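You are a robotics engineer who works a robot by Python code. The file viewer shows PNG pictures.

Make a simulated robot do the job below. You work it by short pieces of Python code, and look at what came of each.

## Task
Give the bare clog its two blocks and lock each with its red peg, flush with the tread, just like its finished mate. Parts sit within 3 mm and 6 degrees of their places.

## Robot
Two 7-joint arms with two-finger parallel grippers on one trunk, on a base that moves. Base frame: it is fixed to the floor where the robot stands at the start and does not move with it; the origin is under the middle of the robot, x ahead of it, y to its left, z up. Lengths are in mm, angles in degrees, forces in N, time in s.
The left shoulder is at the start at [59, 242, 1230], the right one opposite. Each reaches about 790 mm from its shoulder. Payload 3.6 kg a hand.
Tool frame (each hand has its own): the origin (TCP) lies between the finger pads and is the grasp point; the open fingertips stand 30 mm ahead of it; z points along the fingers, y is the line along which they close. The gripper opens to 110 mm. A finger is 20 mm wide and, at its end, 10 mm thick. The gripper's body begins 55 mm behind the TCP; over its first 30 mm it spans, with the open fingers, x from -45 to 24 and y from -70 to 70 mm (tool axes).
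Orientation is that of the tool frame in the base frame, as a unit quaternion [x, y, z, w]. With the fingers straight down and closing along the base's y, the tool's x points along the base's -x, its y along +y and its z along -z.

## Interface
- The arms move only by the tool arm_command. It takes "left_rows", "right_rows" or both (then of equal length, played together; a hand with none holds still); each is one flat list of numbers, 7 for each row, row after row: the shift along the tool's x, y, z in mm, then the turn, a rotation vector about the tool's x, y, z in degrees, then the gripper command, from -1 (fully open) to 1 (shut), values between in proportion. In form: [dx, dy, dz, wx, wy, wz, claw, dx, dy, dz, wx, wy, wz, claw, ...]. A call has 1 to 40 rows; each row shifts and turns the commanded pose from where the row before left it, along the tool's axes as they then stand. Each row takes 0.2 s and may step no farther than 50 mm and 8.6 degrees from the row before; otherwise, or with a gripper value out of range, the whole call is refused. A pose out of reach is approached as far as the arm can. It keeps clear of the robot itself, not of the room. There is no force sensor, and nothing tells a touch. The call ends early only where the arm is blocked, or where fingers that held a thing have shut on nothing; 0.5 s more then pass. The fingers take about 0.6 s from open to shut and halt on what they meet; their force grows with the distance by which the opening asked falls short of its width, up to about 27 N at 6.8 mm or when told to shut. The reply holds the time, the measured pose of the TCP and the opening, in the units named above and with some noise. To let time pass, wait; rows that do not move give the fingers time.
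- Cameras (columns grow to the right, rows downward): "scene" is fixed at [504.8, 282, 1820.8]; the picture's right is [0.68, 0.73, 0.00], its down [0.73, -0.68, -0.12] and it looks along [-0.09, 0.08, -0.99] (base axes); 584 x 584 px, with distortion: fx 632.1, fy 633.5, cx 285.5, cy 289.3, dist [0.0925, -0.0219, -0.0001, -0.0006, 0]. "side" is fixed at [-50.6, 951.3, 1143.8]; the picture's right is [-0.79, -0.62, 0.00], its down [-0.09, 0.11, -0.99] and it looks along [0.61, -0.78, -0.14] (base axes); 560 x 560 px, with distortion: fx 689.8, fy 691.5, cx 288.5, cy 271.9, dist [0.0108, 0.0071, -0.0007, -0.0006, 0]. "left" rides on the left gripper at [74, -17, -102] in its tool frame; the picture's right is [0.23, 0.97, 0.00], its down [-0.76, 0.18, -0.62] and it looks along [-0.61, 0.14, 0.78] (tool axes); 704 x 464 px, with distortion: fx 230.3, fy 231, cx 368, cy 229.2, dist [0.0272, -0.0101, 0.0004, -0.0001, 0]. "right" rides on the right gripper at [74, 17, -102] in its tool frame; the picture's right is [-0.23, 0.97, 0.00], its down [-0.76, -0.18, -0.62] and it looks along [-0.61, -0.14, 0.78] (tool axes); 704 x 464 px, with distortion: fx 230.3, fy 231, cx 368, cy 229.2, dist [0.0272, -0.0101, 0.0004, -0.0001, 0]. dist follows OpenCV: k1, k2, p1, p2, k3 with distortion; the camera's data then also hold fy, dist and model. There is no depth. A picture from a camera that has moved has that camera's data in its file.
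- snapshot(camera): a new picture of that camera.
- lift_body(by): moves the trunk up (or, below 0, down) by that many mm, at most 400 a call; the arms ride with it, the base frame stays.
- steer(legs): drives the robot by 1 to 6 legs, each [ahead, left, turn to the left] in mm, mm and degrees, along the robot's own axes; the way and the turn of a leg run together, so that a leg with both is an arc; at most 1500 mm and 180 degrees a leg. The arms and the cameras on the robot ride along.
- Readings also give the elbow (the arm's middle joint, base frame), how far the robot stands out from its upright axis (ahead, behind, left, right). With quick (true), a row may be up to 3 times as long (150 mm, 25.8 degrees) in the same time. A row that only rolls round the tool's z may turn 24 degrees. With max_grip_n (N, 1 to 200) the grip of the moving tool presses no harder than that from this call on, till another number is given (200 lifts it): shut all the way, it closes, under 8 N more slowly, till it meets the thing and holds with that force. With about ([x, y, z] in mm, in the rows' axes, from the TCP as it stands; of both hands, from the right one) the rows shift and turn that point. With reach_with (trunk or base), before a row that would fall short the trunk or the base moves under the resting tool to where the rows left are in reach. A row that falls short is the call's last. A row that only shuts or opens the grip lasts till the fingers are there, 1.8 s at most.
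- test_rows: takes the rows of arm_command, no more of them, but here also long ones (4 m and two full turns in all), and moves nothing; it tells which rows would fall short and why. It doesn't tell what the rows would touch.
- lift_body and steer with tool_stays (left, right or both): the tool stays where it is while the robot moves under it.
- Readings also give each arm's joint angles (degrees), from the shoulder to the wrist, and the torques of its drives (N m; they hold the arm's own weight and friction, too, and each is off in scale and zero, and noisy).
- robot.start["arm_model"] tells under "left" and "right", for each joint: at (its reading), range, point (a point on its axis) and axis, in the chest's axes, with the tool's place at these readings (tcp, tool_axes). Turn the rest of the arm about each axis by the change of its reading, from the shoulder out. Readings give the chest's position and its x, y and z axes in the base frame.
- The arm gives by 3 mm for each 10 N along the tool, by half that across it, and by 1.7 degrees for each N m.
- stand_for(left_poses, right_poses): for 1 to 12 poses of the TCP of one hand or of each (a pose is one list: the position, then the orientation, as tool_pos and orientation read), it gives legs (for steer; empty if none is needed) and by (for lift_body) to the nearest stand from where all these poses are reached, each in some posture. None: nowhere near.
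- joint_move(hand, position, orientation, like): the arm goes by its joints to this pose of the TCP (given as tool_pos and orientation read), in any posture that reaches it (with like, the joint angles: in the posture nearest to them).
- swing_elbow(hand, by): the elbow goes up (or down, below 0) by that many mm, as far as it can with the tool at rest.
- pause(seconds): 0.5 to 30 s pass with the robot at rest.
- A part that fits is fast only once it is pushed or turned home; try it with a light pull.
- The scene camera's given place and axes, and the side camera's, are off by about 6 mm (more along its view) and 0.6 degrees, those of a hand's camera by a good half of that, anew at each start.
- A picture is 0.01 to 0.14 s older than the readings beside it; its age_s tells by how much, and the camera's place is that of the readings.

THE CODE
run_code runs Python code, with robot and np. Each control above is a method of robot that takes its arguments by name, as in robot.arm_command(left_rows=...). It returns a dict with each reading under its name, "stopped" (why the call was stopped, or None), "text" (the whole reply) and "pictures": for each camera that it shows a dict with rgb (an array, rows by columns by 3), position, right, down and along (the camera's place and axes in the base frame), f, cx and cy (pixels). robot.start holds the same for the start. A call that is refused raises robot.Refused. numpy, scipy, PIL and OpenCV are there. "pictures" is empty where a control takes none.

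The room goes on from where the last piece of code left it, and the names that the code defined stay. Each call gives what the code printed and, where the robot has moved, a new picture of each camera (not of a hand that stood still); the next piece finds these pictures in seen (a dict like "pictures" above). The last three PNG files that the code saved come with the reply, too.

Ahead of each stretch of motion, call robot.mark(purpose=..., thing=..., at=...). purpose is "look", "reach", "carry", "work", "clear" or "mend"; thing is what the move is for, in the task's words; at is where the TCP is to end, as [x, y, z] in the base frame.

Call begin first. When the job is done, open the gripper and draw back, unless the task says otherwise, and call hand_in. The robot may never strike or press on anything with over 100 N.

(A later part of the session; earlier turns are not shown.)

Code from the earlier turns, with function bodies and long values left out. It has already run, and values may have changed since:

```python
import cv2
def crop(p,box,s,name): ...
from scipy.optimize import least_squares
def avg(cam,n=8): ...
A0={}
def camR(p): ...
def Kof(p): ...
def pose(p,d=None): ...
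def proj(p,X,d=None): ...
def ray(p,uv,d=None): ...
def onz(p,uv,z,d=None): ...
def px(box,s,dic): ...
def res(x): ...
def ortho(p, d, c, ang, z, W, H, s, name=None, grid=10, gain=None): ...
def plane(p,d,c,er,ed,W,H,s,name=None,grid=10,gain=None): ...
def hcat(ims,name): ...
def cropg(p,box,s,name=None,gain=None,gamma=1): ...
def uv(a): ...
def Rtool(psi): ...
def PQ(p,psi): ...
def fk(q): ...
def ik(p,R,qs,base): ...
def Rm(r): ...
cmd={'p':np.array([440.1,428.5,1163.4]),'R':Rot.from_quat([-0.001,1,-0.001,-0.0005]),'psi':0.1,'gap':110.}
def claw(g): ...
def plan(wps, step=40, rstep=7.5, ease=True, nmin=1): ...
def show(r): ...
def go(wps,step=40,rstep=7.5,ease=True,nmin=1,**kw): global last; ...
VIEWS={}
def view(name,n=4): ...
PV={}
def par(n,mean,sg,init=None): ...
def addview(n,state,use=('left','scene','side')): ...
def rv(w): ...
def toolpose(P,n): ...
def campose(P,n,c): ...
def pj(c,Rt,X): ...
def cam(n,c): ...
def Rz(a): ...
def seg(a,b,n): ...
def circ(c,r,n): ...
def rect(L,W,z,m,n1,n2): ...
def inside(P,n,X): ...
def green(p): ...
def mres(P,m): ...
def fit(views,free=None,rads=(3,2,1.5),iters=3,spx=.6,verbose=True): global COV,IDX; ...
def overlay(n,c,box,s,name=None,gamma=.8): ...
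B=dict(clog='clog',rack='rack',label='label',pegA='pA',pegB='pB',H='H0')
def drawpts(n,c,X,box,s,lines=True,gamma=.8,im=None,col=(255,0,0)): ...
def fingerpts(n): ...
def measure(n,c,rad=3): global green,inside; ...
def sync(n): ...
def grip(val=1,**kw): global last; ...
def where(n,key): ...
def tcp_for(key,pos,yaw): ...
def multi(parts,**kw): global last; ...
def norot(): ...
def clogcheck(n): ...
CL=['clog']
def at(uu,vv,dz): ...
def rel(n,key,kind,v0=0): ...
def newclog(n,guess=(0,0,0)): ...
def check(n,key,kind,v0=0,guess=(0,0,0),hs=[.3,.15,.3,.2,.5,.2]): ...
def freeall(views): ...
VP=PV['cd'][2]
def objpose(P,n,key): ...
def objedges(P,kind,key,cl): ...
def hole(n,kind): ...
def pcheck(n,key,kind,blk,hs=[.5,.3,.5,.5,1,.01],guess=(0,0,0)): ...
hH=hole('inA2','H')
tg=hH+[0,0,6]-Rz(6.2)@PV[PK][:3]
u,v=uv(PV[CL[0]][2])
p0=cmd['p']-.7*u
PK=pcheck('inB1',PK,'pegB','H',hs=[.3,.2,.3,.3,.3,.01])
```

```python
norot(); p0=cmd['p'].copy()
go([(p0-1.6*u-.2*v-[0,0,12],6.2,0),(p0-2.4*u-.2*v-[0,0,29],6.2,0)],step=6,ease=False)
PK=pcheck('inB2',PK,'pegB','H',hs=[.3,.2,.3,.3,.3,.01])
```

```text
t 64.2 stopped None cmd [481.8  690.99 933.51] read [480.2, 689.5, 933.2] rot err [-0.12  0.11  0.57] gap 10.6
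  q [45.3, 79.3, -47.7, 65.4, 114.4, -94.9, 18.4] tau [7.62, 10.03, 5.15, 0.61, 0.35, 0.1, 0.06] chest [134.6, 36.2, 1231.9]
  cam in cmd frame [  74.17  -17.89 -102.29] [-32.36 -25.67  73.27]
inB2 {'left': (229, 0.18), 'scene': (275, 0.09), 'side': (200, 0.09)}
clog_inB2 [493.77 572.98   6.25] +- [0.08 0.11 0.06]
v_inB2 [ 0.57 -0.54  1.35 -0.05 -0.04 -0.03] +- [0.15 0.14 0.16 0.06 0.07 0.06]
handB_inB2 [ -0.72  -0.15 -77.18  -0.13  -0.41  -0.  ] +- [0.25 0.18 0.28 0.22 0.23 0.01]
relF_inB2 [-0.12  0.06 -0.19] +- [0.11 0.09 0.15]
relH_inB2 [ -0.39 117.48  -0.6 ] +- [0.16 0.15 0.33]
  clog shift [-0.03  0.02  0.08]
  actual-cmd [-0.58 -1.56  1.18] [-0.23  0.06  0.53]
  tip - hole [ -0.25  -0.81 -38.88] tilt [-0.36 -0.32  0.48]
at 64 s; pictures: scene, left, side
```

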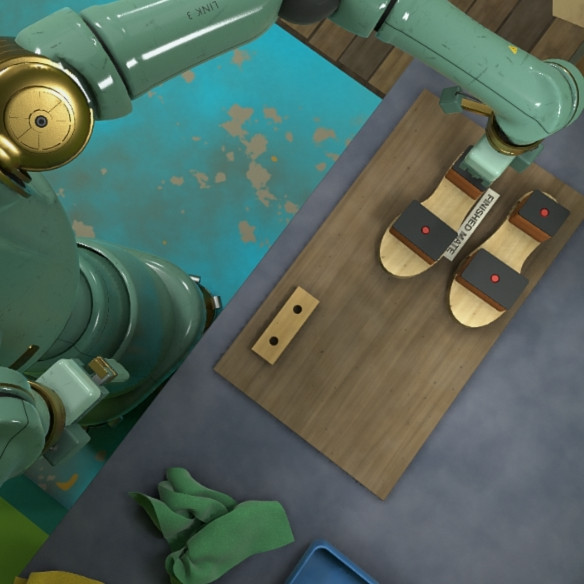

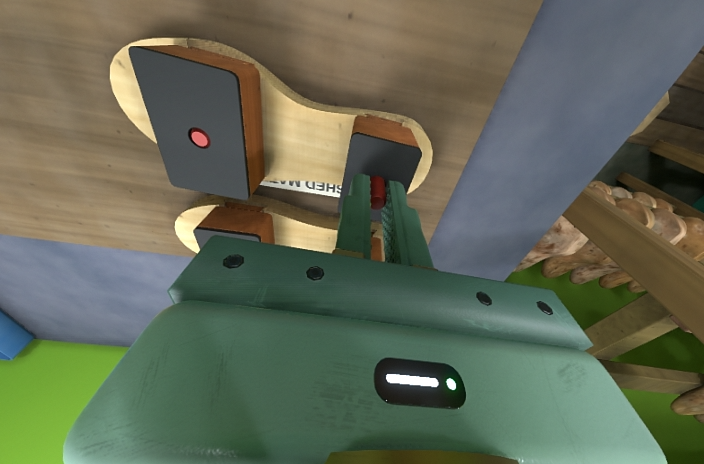

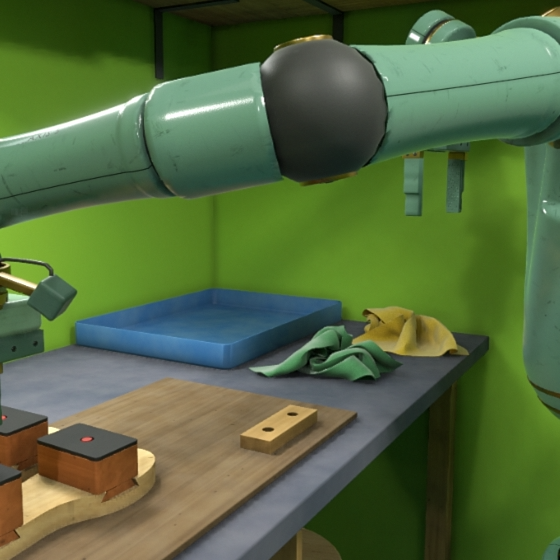

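```python
robot.mark(purpose='clear',thing='long red peg',at=[float(x) for x in cmd['p']])
grip(claw(32))
d=view('relB')
cropg(d['left'],(100,30,470,250),4,'a.png',gamma=.7)
```

```text
t 64.8 stopped None cmd [481.22 689.44 934.69] read [481.1, 689.3, 933.7] rot err [ 0.11  0.16 -0.2 ] gap 31.9
  q [45.2, 79.4, -47.7, 65.8, 114.5, -94.8, 18.6] tau [8.27, 11.82, 5.76, -0.35, 0.06, -0.06, -0.03] chest [134.6, 35.9, 1231.8]
  cam in cmd frame [  73.02  -19.53 -101.91] [-32.43 -25.73  73.89]
at 65 s; pictures: scene, left, side, a.png
```

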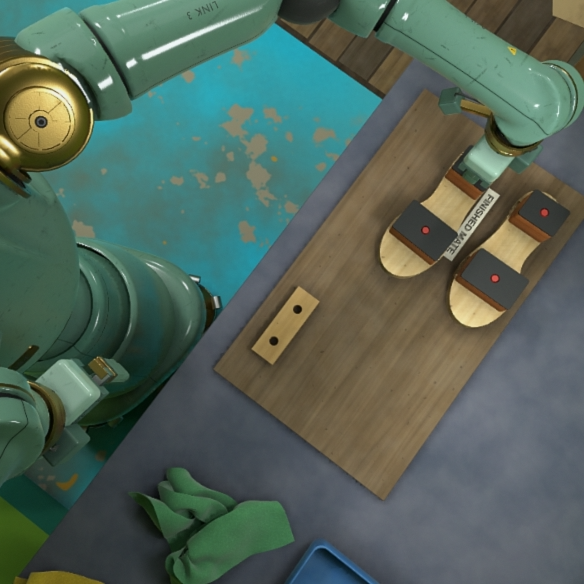

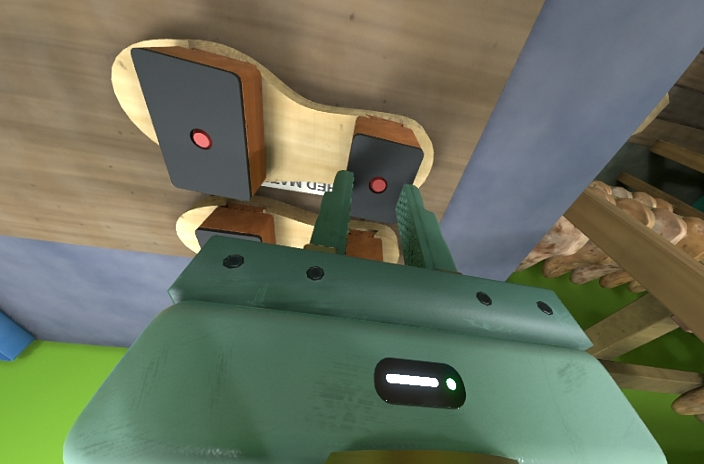

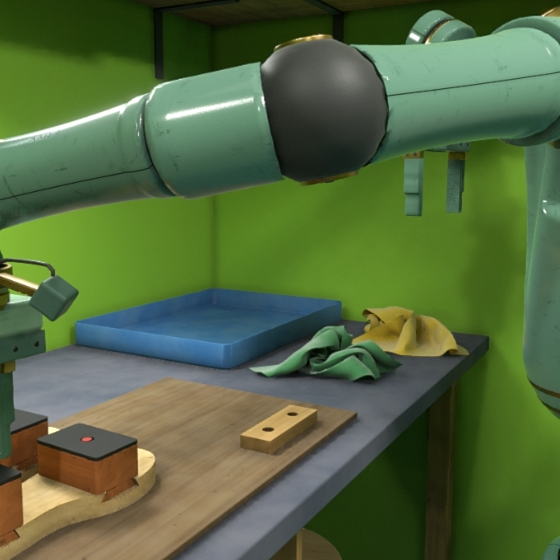

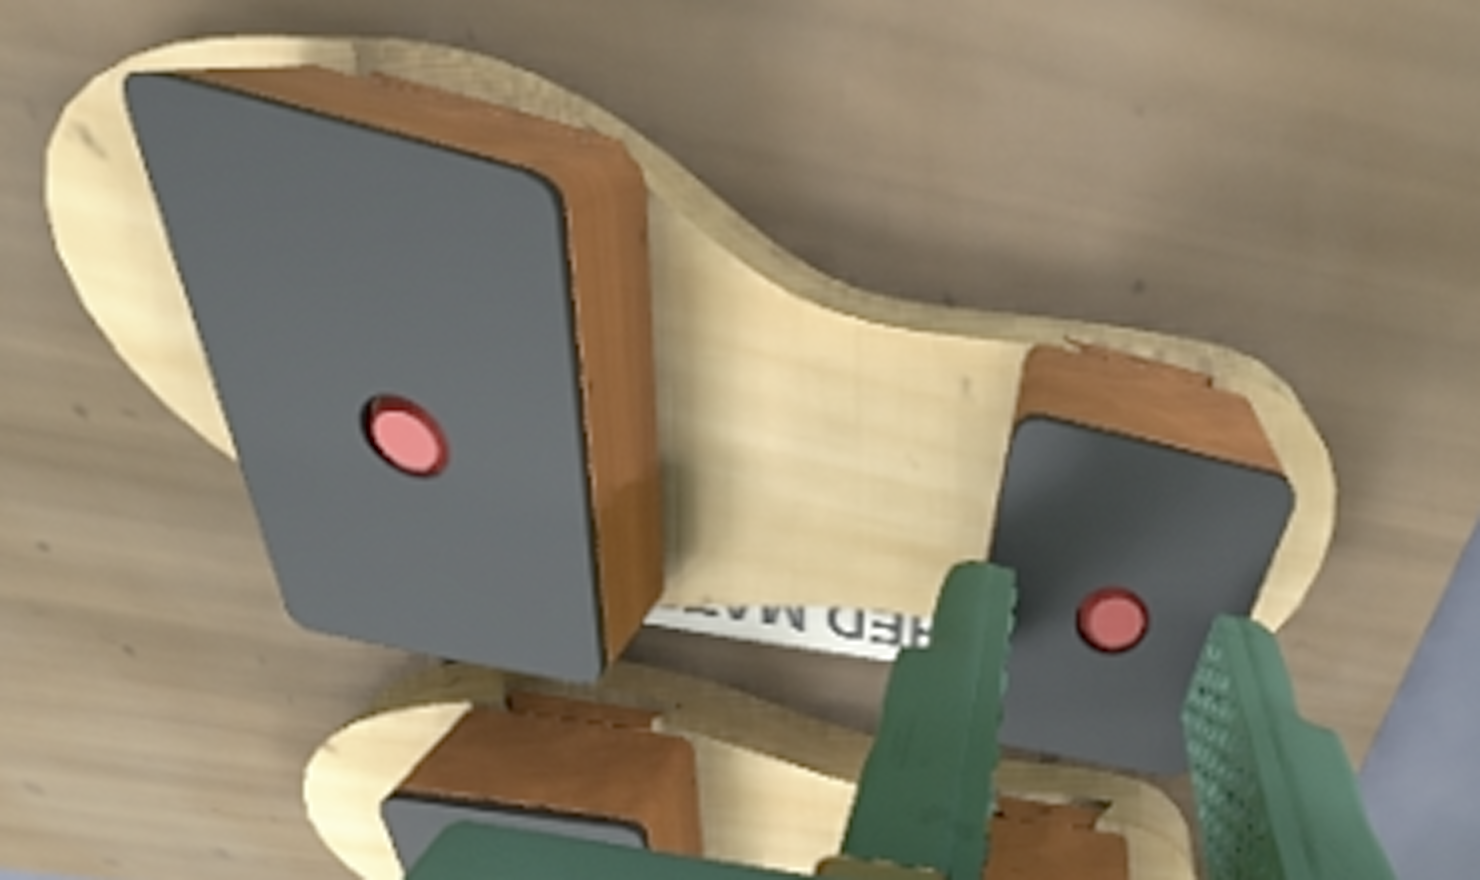

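```python
p0=cmd['p'].copy(); norot()
robot.mark(purpose='clear',thing='finished clog',at=[370,610,1050])
go([(p0+[-4,-2,35],6.2,50),([370,610,1050],6.2,110)],step=36,max_grip_n=200)
B.pop('pegB'); d=view('end')
par('freeA',[*at(0,0,-9),0,0,0],[2,2,4,.01,.01,.01]); par('freeB',[*at(0,VP,-9),0,0,0],[2,2,4,.01,.01,.01])
for n in('relB','end'): addview(n,dict(B,pegA='freeA',pegB='freeB'))
fit(['relB','end'],free=['v_relB','v_end',CL[0],B['F'],B['H'],'freeA','freeB'],rads=(3,2,1.5))
for k,b,L in(('freeA','F',PV['pd'][1]),('freeB','H',PV['pd'][2])): print(k,'top - hole centre on tread',PV[k][:3]+[0,0,L]-hole('end',b))
print('clog moved',PV[CL[0]]-PV['clog'])
hcat([cropg(A0['scene'],(350,120,584,340),3),cropg(d['scene'],(350,120,584,340),3)],'a.png'); cropg(d['left'],(240,110,500,270),5,'b.png')
```

```text
t 66.6 stopped None cmd [ 370.  610. 1050.] read [369.4, 610.5, 1047.3] rot err [0.11 0.12 0.34] gap 110.2
  q [49.2, 114.3, -58.2, 108.9, 128.3, -86.5, 29.6] tau [2.44, 9.12, 6.33, -2.06, 0.04, -0.08, -0.01] chest [135.3, 35.6, 1231.7]
  cam in cmd frame [ 72.47 -16.17 -99.6 ] [-32.6  -25.6   73.42]
relB {'left': (244, 0.15), 'scene': (272, 0.09), 'side': (195, 0.07)}
end {'left': (257, 0.17), 'scene': (333, 0.1), 'side': (191, 0.07)}
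v_relB [-0.07 -0.08  0.45  0.01  0.02 -0.01] +- [0.13 0.12 0.15 0.06 0.07 0.05]
v_end [-0.17  0.15  0.71 -0.02 -0.01 -0.08] +- [0.26 0.26 0.25 0.05 0.06 0.04]
clog_inB2 [493.77 572.87   6.17] +- [0.06 0.08 0.05]
relF_inB2 [-0.18  0.04 -0.09] +- [0.09 0.07 0.13]
relH_inB2 [ -0.32 117.51  -0.36] +- [0.12 0.09 0.25]
freeA [493.64 573.54 833.31  -0.    -0.     0.  ] +- [1.   1.04 1.86 0.01 0.01 0.01]
freeB [480.23 689.97 833.65   0.    -0.     0.  ] +- [1.09 0.54 2.25 0.01 0.01 0.01]
freeA top - hole centre on tread [0.05 0.65 0.87]
freeB top - hole centre on tread [-0.59  0.31  1.29]
clog moved [33.01  4.47 -3.23]
at 67 s; pictures: scene, left, side, a.png, b.png
```

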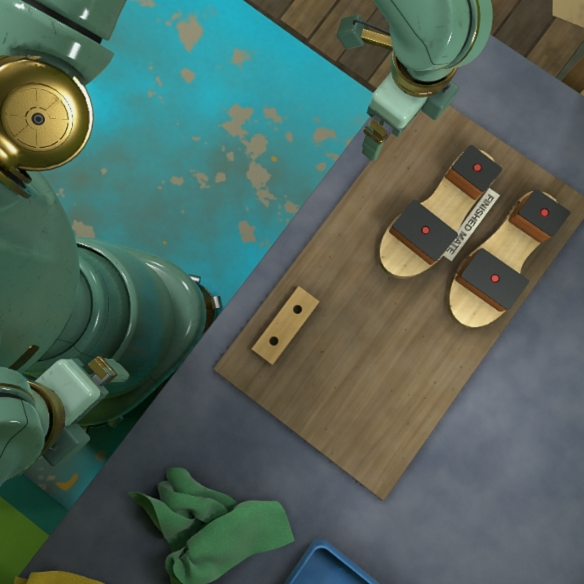

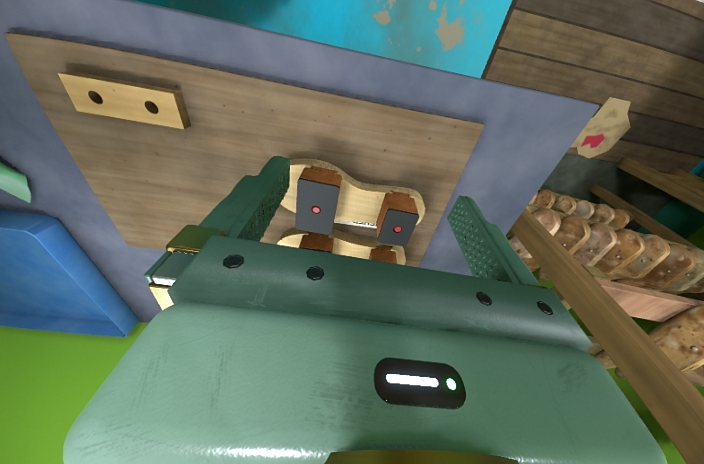

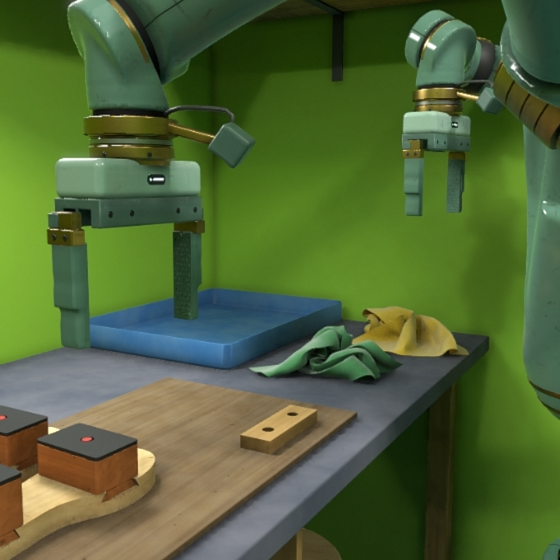

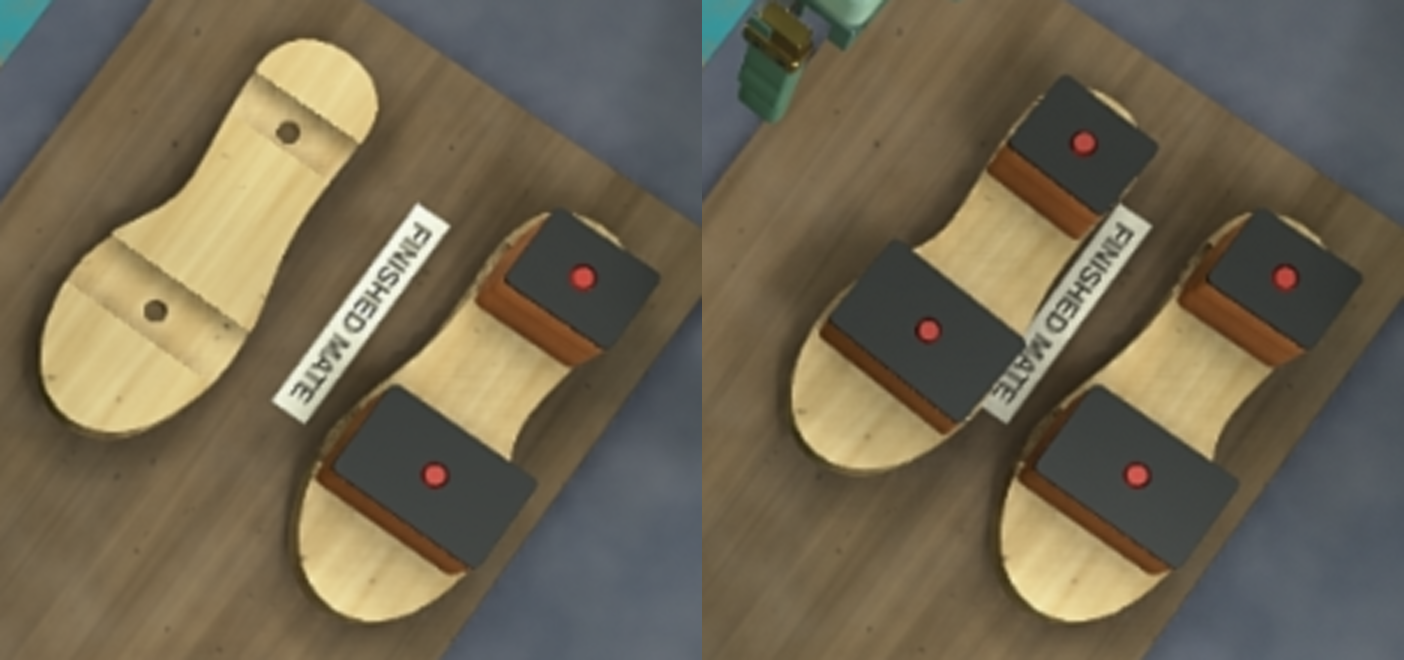

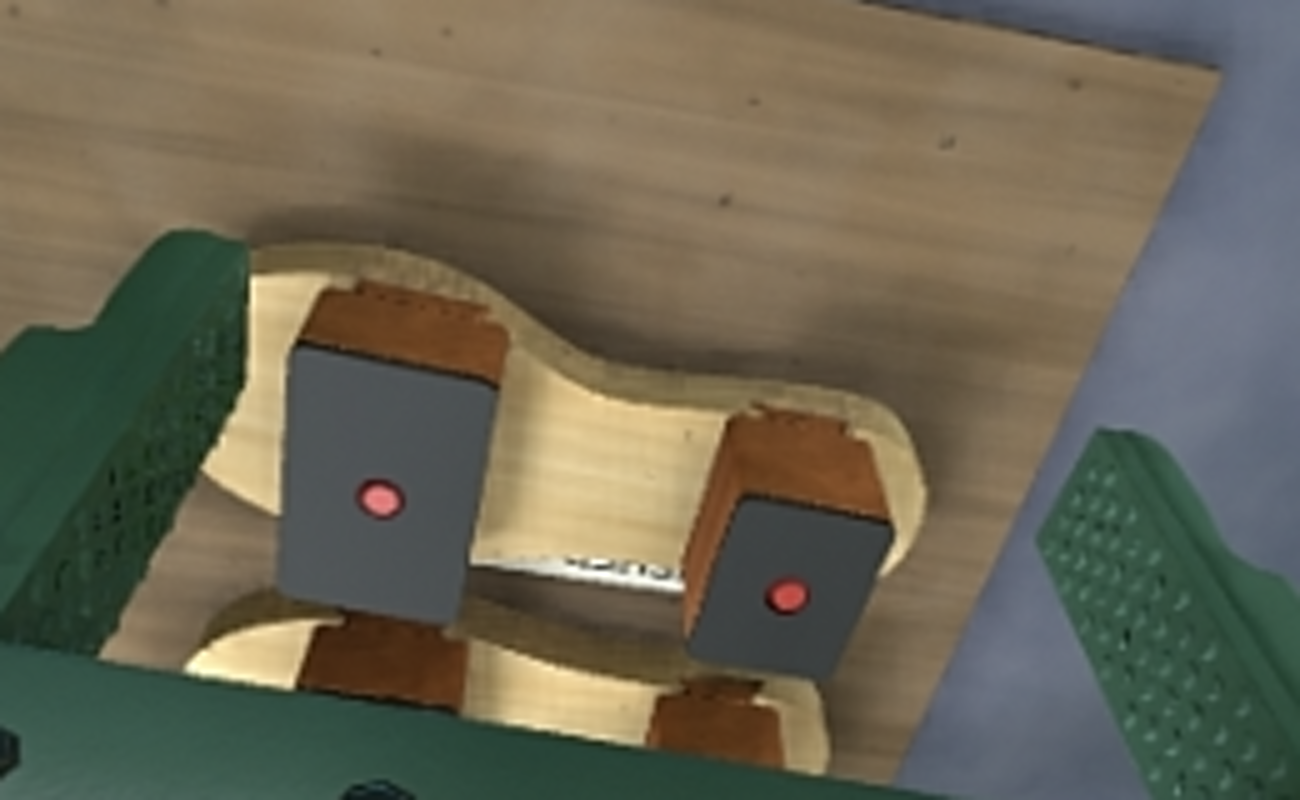

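```python
def redc(n,c,X):
    a=pj(c,campose(PV,n,c),X[None])[0]; x,y=a.round().astype(int); im=VIEWS[n][c]['f32']
    if x<16: return None
    w=cv2.resize(im[y-15:y+16,x-15:x+16],None,fx=8,fy=8,interpolation=cv2.INTER_LINEAR); red=w[...,0]-w[...,1]>35
    m=red&(w[...,0]>.75*w[...,0][red].max()); yy,xx=np.nonzero(m); return np.array([x-15+(xx.mean()+.5)/8-.5,y-15+(yy.mean()+.5)/8-.5])
for b in 'FH':
    h=hole('end',b); ob=[(n,c,redc(n,c,h)) for n,c in[('relB','left'),('end','left'),('end','scene'),('end','side')]]; ob=[o for o in ob if o[2] is not None]
    s=least_squares(lambda X:np.concatenate([pj(c,campose(PV,n,c),X[None])[0]-a for n,c,a in ob]),h)
    print(b,len(ob),'peg top - tread centre',s.x-h,'residual px',abs(s.fun).max().round(2))
```

```text
F 4 peg top - tread centre [0.42 0.26 0.01] residual px 0.22
H 3 peg top - tread centre [-0.07  0.6  -0.27] residual px 0.07
at 67 s; pictures: none, as the robot has not moved
```

Request:
hand_in()

```text
Handed in.
```

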